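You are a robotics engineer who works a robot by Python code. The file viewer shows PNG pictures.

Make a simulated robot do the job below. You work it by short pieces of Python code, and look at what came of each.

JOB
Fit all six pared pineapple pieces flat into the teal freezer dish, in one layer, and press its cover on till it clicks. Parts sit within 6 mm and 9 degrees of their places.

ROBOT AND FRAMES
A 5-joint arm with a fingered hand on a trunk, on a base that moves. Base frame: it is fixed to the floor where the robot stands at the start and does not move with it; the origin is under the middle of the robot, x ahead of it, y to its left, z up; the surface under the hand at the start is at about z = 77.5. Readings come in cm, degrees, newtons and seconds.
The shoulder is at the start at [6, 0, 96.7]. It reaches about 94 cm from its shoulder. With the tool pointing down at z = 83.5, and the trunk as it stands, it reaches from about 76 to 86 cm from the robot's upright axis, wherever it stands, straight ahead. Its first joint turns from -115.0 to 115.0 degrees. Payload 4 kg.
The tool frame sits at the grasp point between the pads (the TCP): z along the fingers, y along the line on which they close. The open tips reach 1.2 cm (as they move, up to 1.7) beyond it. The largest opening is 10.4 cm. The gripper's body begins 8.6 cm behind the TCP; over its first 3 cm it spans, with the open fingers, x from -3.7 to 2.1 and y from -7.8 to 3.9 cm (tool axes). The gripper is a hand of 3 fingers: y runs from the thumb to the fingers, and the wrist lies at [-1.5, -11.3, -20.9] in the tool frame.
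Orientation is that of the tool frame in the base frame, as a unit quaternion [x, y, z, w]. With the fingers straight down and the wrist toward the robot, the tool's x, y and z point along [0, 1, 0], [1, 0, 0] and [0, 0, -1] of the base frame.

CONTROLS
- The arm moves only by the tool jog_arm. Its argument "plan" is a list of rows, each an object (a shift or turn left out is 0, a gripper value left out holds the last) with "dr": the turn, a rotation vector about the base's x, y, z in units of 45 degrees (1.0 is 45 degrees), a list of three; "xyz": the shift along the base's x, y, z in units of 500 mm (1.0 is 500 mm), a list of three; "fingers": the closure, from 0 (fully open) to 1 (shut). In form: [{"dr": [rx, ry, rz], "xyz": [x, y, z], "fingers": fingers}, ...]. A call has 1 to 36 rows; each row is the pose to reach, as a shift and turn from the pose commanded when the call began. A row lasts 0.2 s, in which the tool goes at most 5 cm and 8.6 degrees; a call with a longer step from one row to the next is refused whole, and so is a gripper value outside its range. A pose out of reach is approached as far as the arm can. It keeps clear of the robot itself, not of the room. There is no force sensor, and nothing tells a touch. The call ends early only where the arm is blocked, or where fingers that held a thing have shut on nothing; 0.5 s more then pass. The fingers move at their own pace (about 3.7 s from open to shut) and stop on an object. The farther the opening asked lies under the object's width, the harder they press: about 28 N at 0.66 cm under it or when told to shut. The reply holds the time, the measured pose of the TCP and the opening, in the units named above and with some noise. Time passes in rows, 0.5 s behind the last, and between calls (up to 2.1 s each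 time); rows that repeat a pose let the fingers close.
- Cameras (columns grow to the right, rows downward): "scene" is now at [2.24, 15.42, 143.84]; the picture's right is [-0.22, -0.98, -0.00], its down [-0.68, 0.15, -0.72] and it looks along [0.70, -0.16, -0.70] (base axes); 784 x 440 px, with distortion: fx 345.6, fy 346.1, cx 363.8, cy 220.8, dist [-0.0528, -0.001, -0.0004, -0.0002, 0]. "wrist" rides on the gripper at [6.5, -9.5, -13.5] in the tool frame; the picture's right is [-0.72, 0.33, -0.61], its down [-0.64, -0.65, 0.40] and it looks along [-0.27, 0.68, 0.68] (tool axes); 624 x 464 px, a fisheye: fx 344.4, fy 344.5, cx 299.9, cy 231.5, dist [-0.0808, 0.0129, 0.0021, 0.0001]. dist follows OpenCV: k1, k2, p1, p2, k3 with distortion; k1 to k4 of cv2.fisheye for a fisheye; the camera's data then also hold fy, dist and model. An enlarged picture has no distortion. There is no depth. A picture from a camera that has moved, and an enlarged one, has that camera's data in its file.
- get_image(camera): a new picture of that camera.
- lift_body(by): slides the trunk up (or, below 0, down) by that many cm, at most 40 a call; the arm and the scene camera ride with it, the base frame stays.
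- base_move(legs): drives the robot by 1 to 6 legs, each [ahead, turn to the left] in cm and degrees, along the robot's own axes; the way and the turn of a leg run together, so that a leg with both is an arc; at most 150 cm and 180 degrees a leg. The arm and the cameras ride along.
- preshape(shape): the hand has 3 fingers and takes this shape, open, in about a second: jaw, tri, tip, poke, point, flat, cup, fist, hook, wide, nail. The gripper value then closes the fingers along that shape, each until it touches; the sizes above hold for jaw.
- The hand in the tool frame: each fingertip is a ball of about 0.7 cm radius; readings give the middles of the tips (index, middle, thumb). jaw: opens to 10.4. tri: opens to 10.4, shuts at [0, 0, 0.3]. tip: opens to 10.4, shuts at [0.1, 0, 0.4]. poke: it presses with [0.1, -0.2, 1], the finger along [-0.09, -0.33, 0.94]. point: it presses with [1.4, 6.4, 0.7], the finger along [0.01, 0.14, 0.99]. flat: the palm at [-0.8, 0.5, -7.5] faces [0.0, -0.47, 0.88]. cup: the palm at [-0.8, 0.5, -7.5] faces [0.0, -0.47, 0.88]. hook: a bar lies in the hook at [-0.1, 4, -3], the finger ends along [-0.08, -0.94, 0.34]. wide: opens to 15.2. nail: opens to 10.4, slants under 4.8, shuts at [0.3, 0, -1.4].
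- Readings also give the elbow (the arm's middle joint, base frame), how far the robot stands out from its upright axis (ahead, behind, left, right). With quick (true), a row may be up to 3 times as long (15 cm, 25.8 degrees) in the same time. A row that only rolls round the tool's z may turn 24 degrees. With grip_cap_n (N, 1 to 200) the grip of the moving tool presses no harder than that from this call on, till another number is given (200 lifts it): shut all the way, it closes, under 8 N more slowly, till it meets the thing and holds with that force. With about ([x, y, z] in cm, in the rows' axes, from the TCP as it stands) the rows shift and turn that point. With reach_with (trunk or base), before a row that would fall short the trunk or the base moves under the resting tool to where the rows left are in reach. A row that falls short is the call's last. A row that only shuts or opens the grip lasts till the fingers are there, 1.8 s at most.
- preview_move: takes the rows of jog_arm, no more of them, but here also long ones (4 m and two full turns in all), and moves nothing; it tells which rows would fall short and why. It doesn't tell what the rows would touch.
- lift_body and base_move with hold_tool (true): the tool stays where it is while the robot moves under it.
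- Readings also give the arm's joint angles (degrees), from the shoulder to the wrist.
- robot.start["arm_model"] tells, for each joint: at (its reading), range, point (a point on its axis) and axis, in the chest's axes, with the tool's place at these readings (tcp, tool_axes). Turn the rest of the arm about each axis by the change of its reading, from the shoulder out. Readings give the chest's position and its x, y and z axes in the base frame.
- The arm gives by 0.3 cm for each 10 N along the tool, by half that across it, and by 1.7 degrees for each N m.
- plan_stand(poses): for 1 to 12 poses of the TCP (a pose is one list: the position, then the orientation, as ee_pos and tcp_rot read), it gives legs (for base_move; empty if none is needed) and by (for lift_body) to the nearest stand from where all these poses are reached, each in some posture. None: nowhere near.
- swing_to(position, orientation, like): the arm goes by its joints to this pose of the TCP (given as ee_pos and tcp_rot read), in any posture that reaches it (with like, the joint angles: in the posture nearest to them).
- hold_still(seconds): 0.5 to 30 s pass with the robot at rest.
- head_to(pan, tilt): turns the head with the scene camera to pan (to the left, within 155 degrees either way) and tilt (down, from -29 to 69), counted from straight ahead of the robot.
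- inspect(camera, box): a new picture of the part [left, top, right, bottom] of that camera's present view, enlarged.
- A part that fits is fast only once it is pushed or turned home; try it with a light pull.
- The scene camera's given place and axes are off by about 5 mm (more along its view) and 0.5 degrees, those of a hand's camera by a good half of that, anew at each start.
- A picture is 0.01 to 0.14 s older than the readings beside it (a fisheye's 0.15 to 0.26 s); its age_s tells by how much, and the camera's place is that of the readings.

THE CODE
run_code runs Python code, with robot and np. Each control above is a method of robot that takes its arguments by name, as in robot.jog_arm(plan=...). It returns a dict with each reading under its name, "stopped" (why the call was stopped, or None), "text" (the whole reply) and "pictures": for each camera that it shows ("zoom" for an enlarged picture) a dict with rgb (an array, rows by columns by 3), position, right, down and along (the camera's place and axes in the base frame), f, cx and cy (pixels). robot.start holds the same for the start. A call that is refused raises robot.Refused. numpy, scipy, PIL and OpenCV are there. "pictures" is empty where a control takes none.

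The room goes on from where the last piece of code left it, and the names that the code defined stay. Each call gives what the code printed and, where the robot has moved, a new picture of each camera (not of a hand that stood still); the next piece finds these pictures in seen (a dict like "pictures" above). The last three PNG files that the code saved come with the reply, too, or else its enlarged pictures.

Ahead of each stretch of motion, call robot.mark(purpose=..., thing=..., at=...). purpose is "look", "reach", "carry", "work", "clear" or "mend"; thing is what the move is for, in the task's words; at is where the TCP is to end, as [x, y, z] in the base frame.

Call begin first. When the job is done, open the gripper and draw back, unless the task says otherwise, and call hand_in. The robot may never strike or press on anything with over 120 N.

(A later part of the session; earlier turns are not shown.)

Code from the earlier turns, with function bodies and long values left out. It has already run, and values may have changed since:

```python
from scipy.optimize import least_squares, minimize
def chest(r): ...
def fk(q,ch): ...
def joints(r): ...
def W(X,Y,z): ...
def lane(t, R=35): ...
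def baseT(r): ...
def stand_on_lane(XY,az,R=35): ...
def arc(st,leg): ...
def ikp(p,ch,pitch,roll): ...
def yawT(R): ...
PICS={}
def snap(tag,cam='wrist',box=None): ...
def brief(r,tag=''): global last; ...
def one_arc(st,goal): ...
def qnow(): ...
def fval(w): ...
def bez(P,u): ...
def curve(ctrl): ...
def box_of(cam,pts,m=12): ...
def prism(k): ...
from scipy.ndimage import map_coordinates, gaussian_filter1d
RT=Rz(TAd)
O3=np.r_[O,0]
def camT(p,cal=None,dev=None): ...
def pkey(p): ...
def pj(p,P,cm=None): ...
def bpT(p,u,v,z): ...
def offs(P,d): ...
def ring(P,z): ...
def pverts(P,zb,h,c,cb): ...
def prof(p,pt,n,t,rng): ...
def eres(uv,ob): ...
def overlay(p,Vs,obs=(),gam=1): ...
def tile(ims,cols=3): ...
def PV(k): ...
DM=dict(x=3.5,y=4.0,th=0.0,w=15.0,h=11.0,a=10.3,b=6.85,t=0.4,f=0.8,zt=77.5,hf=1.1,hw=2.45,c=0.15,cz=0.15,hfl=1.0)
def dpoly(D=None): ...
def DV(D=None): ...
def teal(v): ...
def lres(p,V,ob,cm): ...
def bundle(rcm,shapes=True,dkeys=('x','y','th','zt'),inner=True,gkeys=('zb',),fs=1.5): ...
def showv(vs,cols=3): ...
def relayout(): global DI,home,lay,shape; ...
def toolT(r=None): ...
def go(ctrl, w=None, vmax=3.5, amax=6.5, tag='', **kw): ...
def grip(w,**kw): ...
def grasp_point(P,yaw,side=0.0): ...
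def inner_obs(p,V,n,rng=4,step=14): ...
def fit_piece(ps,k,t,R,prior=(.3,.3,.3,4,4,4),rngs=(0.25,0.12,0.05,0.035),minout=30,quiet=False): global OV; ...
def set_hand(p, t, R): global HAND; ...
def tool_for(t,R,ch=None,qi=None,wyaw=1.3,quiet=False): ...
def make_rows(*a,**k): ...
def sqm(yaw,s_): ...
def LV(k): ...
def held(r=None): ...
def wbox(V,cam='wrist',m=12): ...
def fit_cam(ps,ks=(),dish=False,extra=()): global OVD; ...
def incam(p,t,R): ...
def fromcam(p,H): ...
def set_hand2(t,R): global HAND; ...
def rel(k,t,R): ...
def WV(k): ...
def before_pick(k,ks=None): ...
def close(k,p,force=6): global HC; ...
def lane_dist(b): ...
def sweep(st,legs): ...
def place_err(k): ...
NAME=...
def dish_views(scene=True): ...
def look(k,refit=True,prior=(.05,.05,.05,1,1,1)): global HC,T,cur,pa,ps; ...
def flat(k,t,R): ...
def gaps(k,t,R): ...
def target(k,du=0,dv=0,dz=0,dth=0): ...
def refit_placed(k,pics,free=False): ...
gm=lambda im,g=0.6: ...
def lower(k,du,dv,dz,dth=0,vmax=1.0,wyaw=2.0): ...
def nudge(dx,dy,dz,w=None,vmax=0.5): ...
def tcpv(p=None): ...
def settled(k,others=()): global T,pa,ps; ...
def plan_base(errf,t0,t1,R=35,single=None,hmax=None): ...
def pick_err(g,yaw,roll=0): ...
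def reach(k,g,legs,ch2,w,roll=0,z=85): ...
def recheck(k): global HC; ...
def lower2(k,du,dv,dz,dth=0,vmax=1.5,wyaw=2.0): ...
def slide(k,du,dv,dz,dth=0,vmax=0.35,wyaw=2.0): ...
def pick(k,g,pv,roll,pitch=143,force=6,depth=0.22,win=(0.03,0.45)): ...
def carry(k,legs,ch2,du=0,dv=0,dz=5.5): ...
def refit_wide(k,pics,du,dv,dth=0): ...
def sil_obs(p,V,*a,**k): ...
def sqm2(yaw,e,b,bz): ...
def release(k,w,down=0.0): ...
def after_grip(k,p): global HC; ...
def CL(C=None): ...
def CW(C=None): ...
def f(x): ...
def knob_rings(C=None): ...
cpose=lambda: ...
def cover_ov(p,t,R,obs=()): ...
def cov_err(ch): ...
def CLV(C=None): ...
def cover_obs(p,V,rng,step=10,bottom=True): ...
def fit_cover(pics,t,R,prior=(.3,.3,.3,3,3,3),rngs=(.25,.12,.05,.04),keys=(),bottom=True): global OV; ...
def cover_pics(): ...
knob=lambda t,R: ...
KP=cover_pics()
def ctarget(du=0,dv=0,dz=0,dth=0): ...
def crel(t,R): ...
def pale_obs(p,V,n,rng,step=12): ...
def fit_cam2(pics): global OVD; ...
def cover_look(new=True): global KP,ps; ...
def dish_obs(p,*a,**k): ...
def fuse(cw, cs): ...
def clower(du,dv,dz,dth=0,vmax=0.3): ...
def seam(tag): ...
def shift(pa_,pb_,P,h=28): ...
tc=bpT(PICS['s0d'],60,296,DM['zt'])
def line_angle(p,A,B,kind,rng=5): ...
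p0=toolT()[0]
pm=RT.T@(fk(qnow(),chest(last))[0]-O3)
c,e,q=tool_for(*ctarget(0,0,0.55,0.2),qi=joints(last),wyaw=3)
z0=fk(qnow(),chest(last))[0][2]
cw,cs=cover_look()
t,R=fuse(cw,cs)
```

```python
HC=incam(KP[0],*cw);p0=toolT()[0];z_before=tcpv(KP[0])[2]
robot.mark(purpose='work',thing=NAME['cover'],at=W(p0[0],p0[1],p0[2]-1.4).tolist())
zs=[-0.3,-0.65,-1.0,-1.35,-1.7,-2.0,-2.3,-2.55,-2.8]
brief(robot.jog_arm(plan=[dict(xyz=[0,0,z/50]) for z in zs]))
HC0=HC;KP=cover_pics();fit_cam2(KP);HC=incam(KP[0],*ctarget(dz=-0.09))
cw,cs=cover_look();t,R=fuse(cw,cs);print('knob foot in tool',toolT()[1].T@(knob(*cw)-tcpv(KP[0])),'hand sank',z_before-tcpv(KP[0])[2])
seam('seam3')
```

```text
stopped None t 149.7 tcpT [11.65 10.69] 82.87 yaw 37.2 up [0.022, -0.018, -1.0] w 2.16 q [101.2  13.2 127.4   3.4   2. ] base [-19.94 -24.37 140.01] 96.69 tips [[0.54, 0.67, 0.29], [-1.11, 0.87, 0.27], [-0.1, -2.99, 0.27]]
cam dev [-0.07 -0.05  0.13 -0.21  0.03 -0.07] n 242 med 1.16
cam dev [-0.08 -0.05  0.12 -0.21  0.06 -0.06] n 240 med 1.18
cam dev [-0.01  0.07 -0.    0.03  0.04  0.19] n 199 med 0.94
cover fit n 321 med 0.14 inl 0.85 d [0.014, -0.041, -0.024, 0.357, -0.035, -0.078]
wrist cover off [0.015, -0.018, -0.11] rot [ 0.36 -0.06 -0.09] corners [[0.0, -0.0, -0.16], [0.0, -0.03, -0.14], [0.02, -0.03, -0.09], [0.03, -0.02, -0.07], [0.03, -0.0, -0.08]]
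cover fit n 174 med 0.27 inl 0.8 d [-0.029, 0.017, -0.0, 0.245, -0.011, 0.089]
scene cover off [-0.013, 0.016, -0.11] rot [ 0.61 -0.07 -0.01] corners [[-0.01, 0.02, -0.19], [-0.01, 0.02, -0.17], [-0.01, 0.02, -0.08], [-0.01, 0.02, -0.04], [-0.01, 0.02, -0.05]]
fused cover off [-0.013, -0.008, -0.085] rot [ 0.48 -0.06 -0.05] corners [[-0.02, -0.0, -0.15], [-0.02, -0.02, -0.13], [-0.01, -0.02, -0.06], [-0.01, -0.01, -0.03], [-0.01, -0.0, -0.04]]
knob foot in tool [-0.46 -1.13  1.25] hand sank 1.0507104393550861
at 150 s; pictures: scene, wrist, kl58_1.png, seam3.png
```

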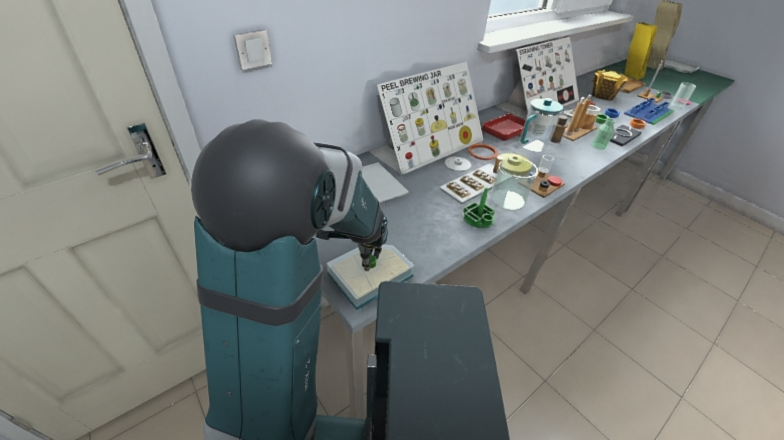

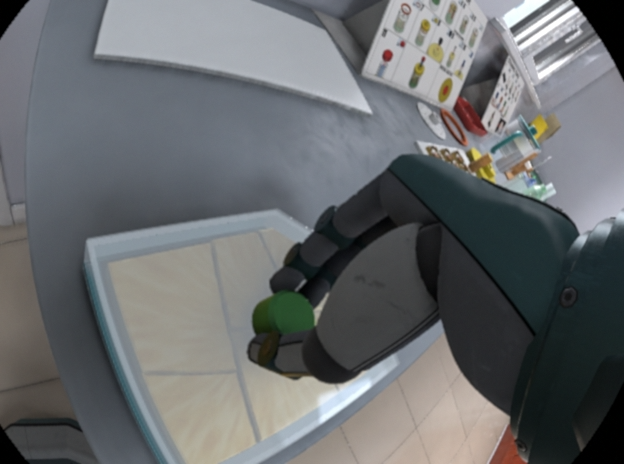

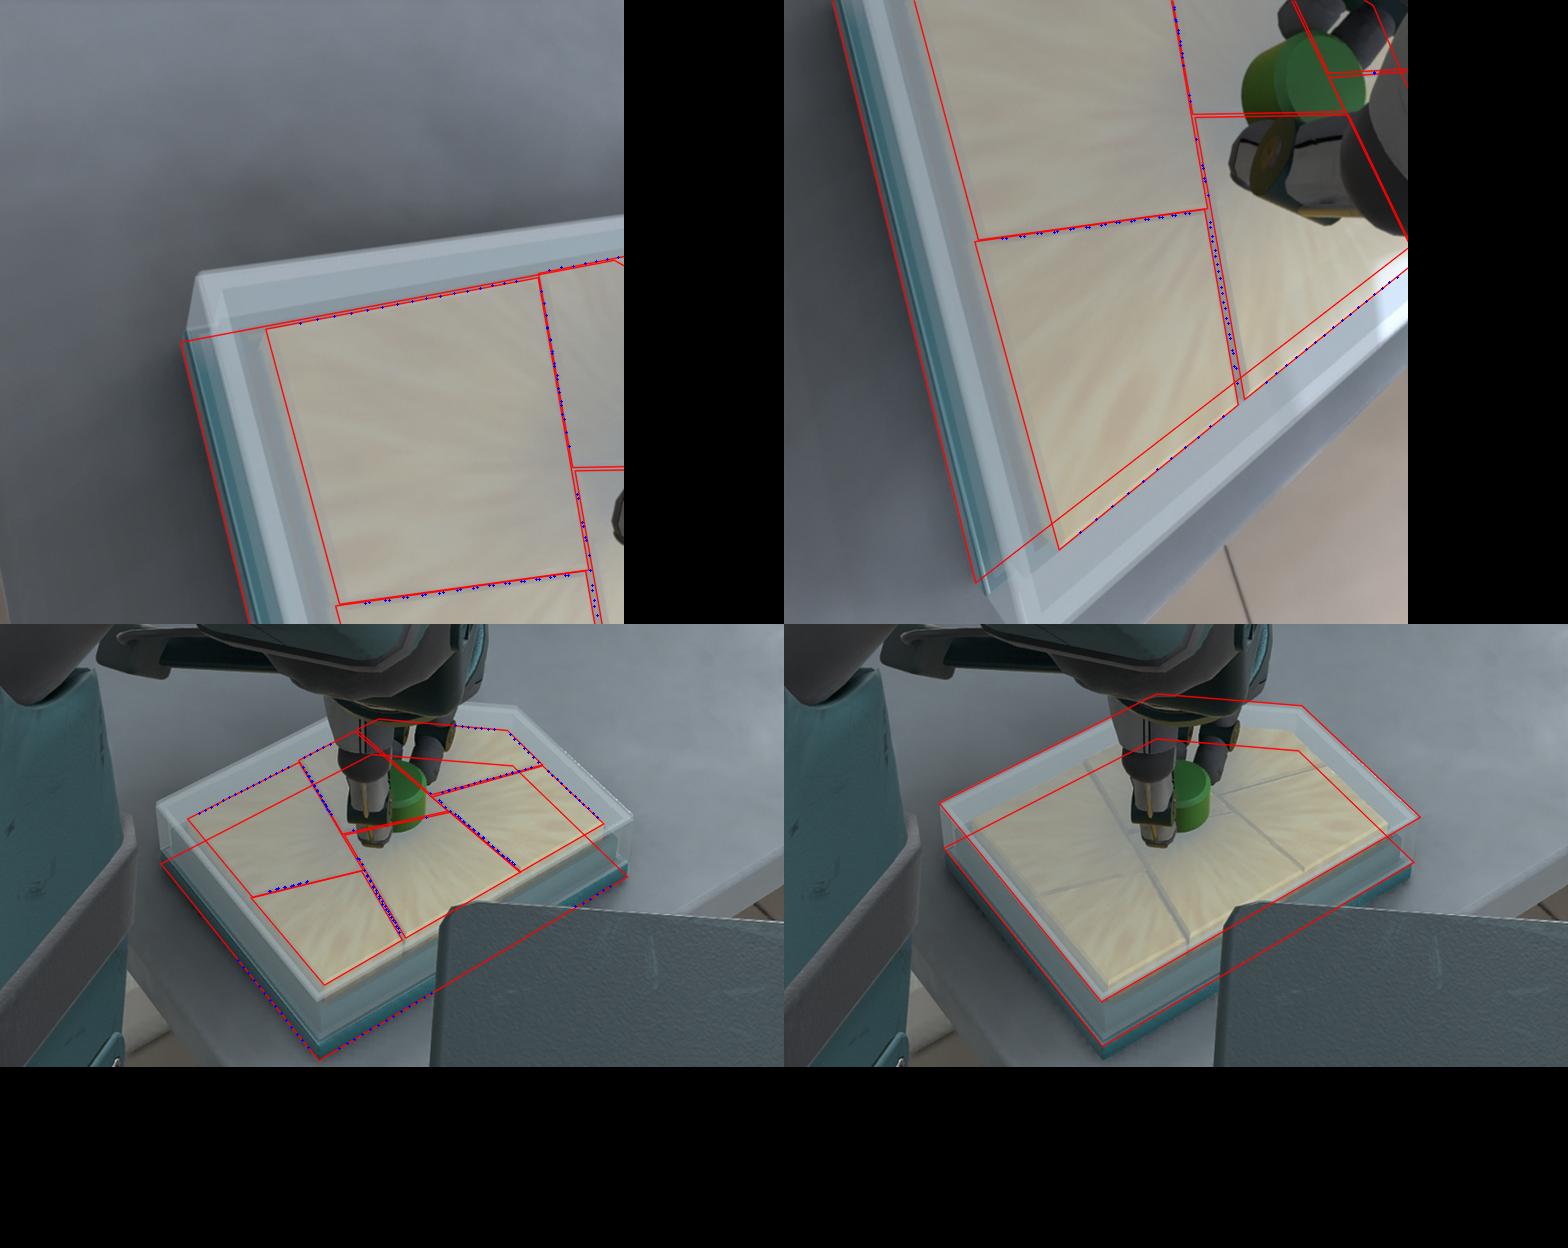

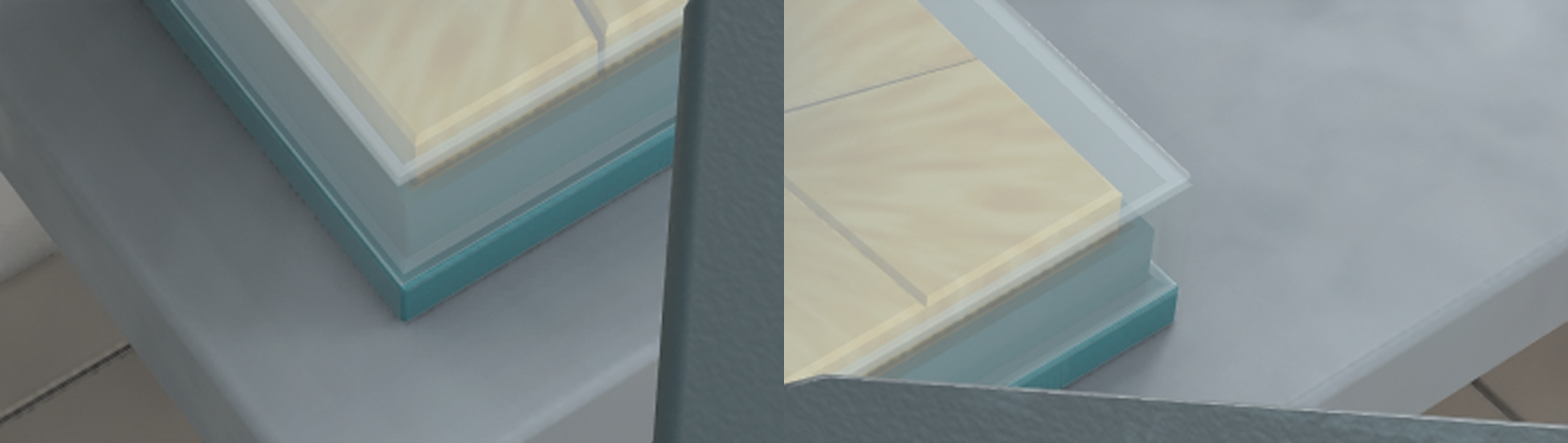

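```python
zs=[0.4,0.9,1.4,1.8,2.1,2.35,2.55,2.7]
brief(robot.jog_arm(plan=[dict(xyz=[0,0,z/50]) for z in zs]))
KP=cover_pics();fit_cam2(KP);HC=incam(KP[0],*ctarget(dz=0.05))
cw,cs=cover_look();t,R=fuse(cw,cs);print('knob foot in tool',toolT()[1].T@(knob(*cw)-tcpv(KP[0])),'hand vs before',tcpv(KP[0])[2]-z_before)
seam('seam4')
```

```text
stopped None t 151.7 tcpT [11.53 10.57] 83.7 yaw 37.4 up [0.016, -0.022, -1.0] w 1.97 q [101.3  11.5 127.9   4.9   1.6] base [-19.87 -24.17 140.02] 96.7 tips [[0.61, 0.88, 0.42], [-1.11, 0.98, 0.4], [0.05, -2.79, 0.29]]
cam dev [-0.03 -0.09  0.25 -0.18  0.16  0.04] n 253 med 1.17
cam dev [-0.02 -0.09  0.26 -0.19  0.14  0.04] n 255 med 1.06
cam dev [-0.01  0.06  0.1   0.03  0.05  0.2 ] n 208 med 0.58
cover fit n 329 med 0.14 inl 0.82 d [0.007, -0.028, -0.16, 0.11, -0.171, -0.125]
wrist cover off [0.017, -0.02, -0.111] rot [ 0.11 -0.16 -0.12] corners [[0.0, -0.0, -0.15], [0.0, -0.04, -0.1], [0.02, -0.04, -0.08], [0.03, -0.03, -0.09], [0.03, -0.0, -0.12]]
cover fit n 176 med 0.36 inl 0.76 d [-0.01, -0.001, -0.0, 0.517, 0.054, 0.024]
scene cover off [0.003, 0.014, -0.111] rot [ 0.63 -0.1  -0.1 ] corners [[-0.01, 0.03, -0.2], [-0.01, 0.0, -0.17], [0.01, -0.0, -0.08], [0.01, 0.01, -0.04], [0.01, 0.03, -0.06]]
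fused cover off [0.004, -0.006, -0.099] rot [ 0.37 -0.13 -0.11] corners [[-0.01, 0.01, -0.16], [-0.01, -0.02, -0.12], [0.01, -0.02, -0.07], [0.02, -0.01, -0.05], [0.02, 0.01, -0.08]]
knob foot in tool [-0.36 -0.83  1.89] hand vs before -0.4154037050605268
at 152 s; pictures: scene, wrist, kl60_1.png, seam4.png
```

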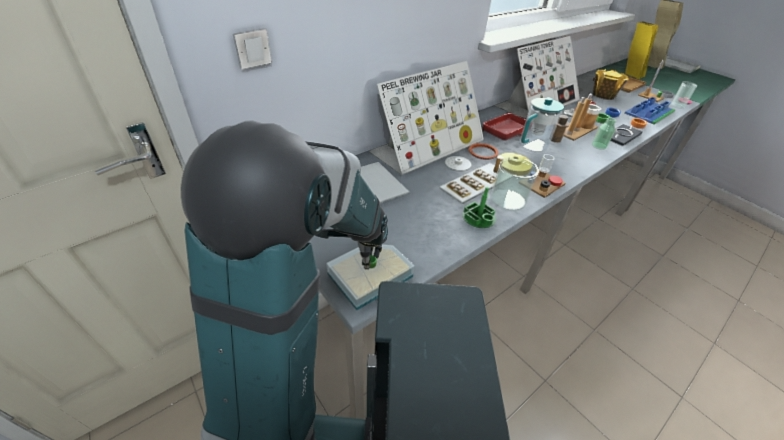

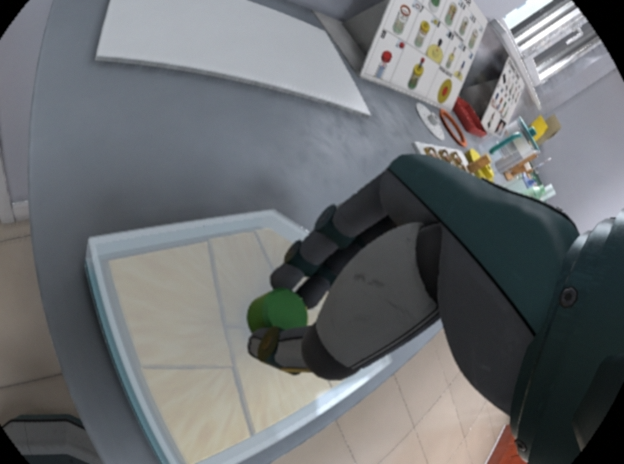

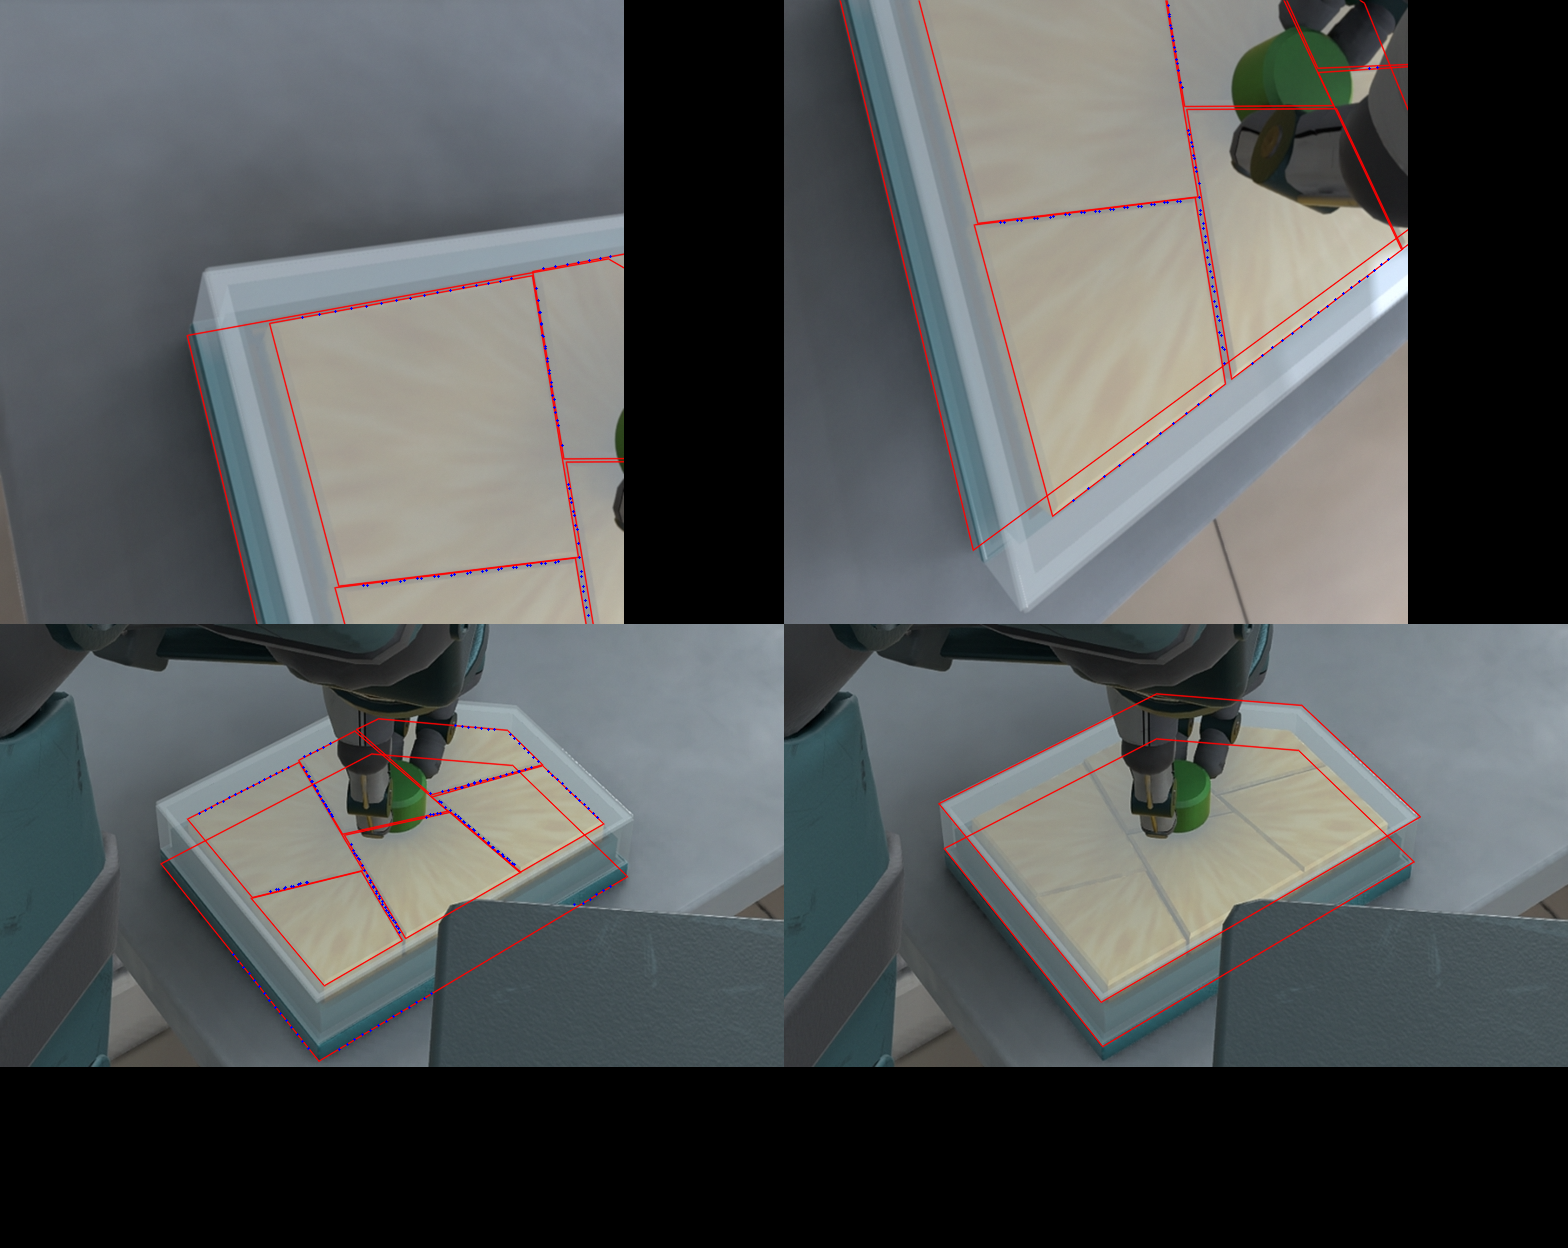

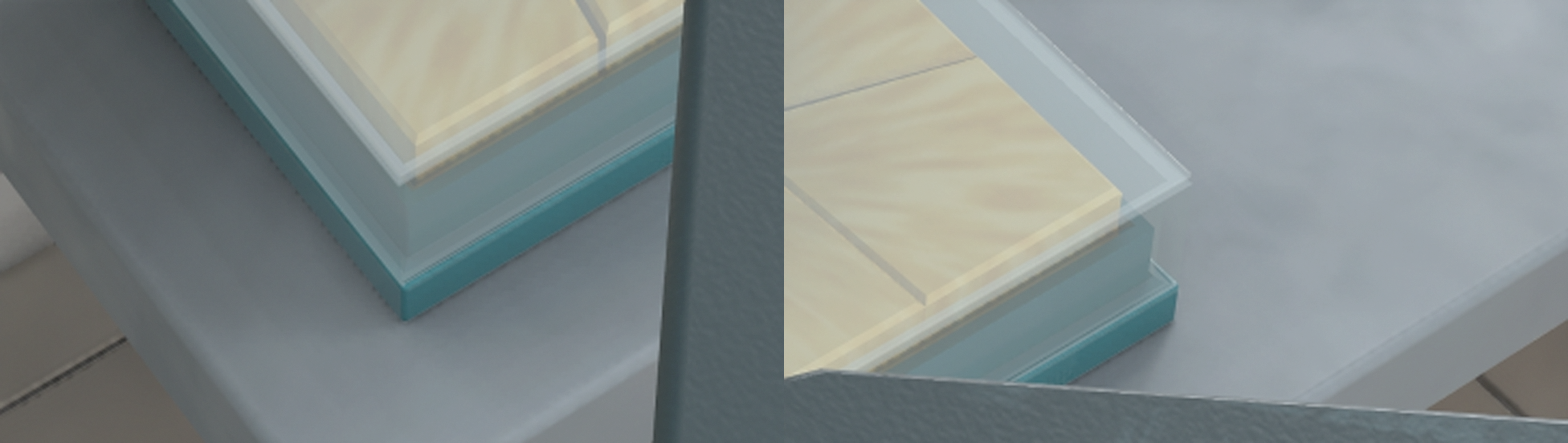

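```python
p0=toolT()[0];robot.mark(purpose='clear',thing=NAME['cover'],at=W(p0[0],p0[1],p0[2]+13).tolist())
import inspect as _ins
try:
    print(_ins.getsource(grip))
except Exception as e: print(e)
r=grip(7.0)
print(toolT())
```

```text
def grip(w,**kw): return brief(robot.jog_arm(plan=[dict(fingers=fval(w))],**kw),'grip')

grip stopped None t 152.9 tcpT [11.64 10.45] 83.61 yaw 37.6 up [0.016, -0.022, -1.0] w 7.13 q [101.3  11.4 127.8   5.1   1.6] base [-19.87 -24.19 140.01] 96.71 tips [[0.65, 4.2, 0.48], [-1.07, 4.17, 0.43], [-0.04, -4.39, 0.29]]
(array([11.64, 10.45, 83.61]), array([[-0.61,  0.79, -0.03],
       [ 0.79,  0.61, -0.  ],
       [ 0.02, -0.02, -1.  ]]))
at 153 s; pictures: scene, wrist
```

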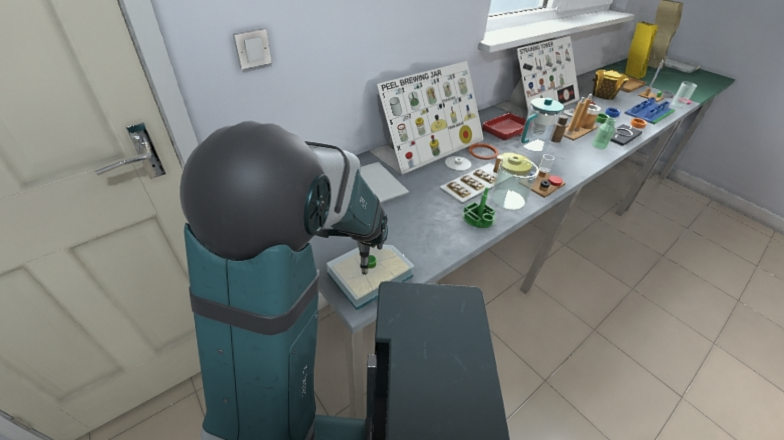

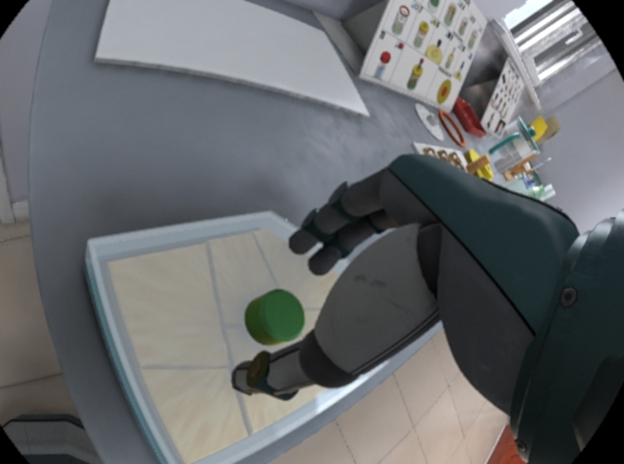

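```python
p0=toolT()[0]
go([[p0[0],p0[1],p0[2]+13,None,None]],w=10.4,vmax=3)
print(toolT()[0])
seam('seam5')
```

```text
stopped None t 154.5 tcpT [11.44 10.37] 96.7 yaw 37.4 up [0.016, -0.022, -1.0] w 9.98 q [101.4  -1.1 118.3  27.    1.5] base [-19.86 -24.18 140.02] 96.71 tips [[0.54, 5.74, 0.33], [-1.17, 5.88, 0.33], [0.01, -5.98, 0.17]]
[11.44 10.37 96.7 ]
at 154 s; pictures: scene, wrist, seam5.png
```

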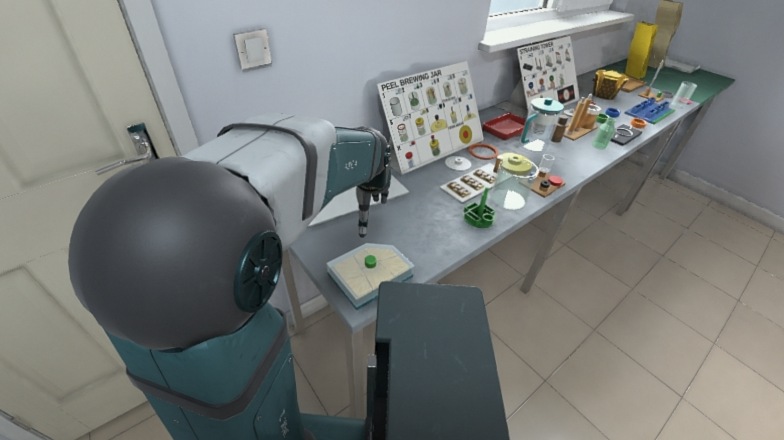

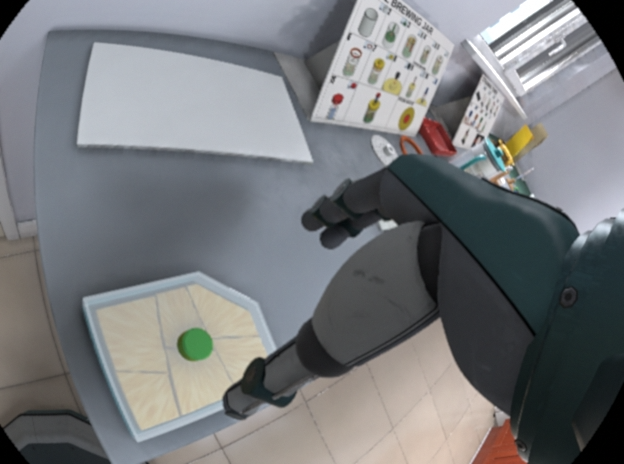

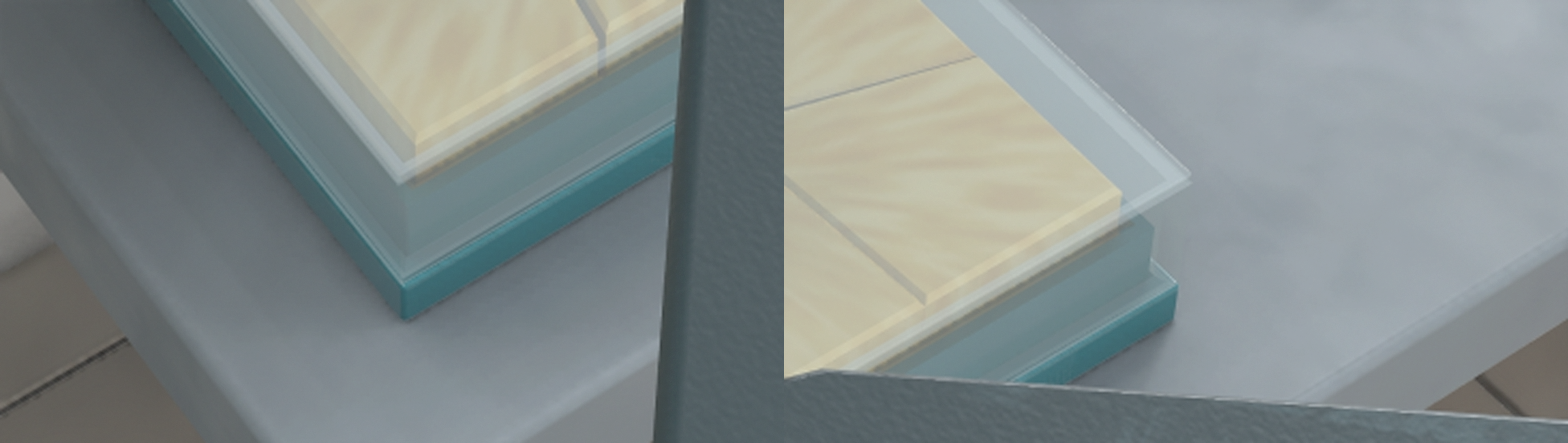

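```python
from PIL import Image
a=robot.inspect(camera='scene',box=[300,228,440,318])['pictures']['zoom']['rgb']
b=robot.inspect(camera='wrist',box=[60,255,310,455])['pictures']['zoom']['rgb']
Image.fromarray(np.asarray(a).astype('uint8')).save('final_scene.png')
Image.fromarray(np.asarray(b).astype('uint8')).save('final_wrist.png')
```

```text
at 154 s; pictures: final_scene.png, final_wrist.png
```

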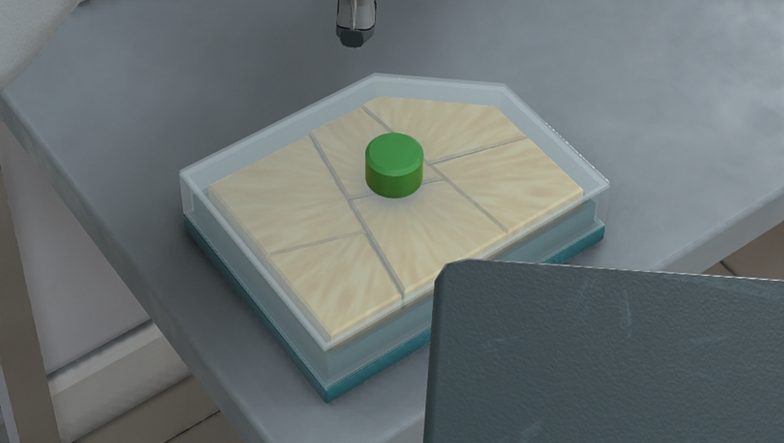

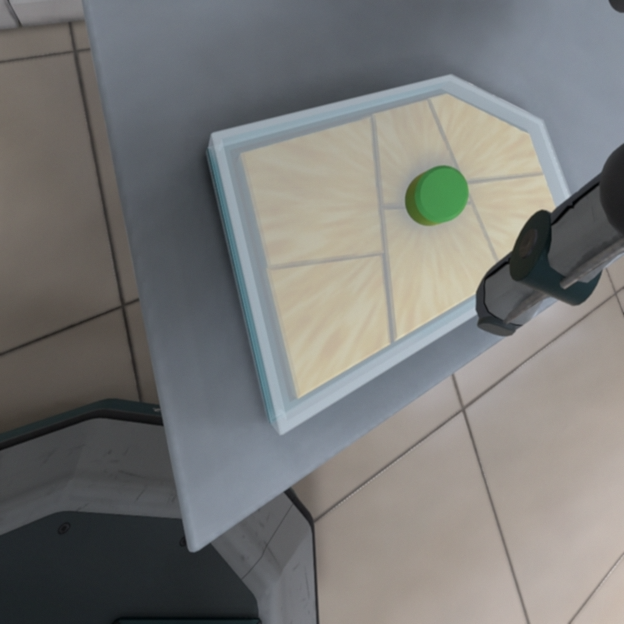

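Request:
hand_in()

```text
Handed in.
```

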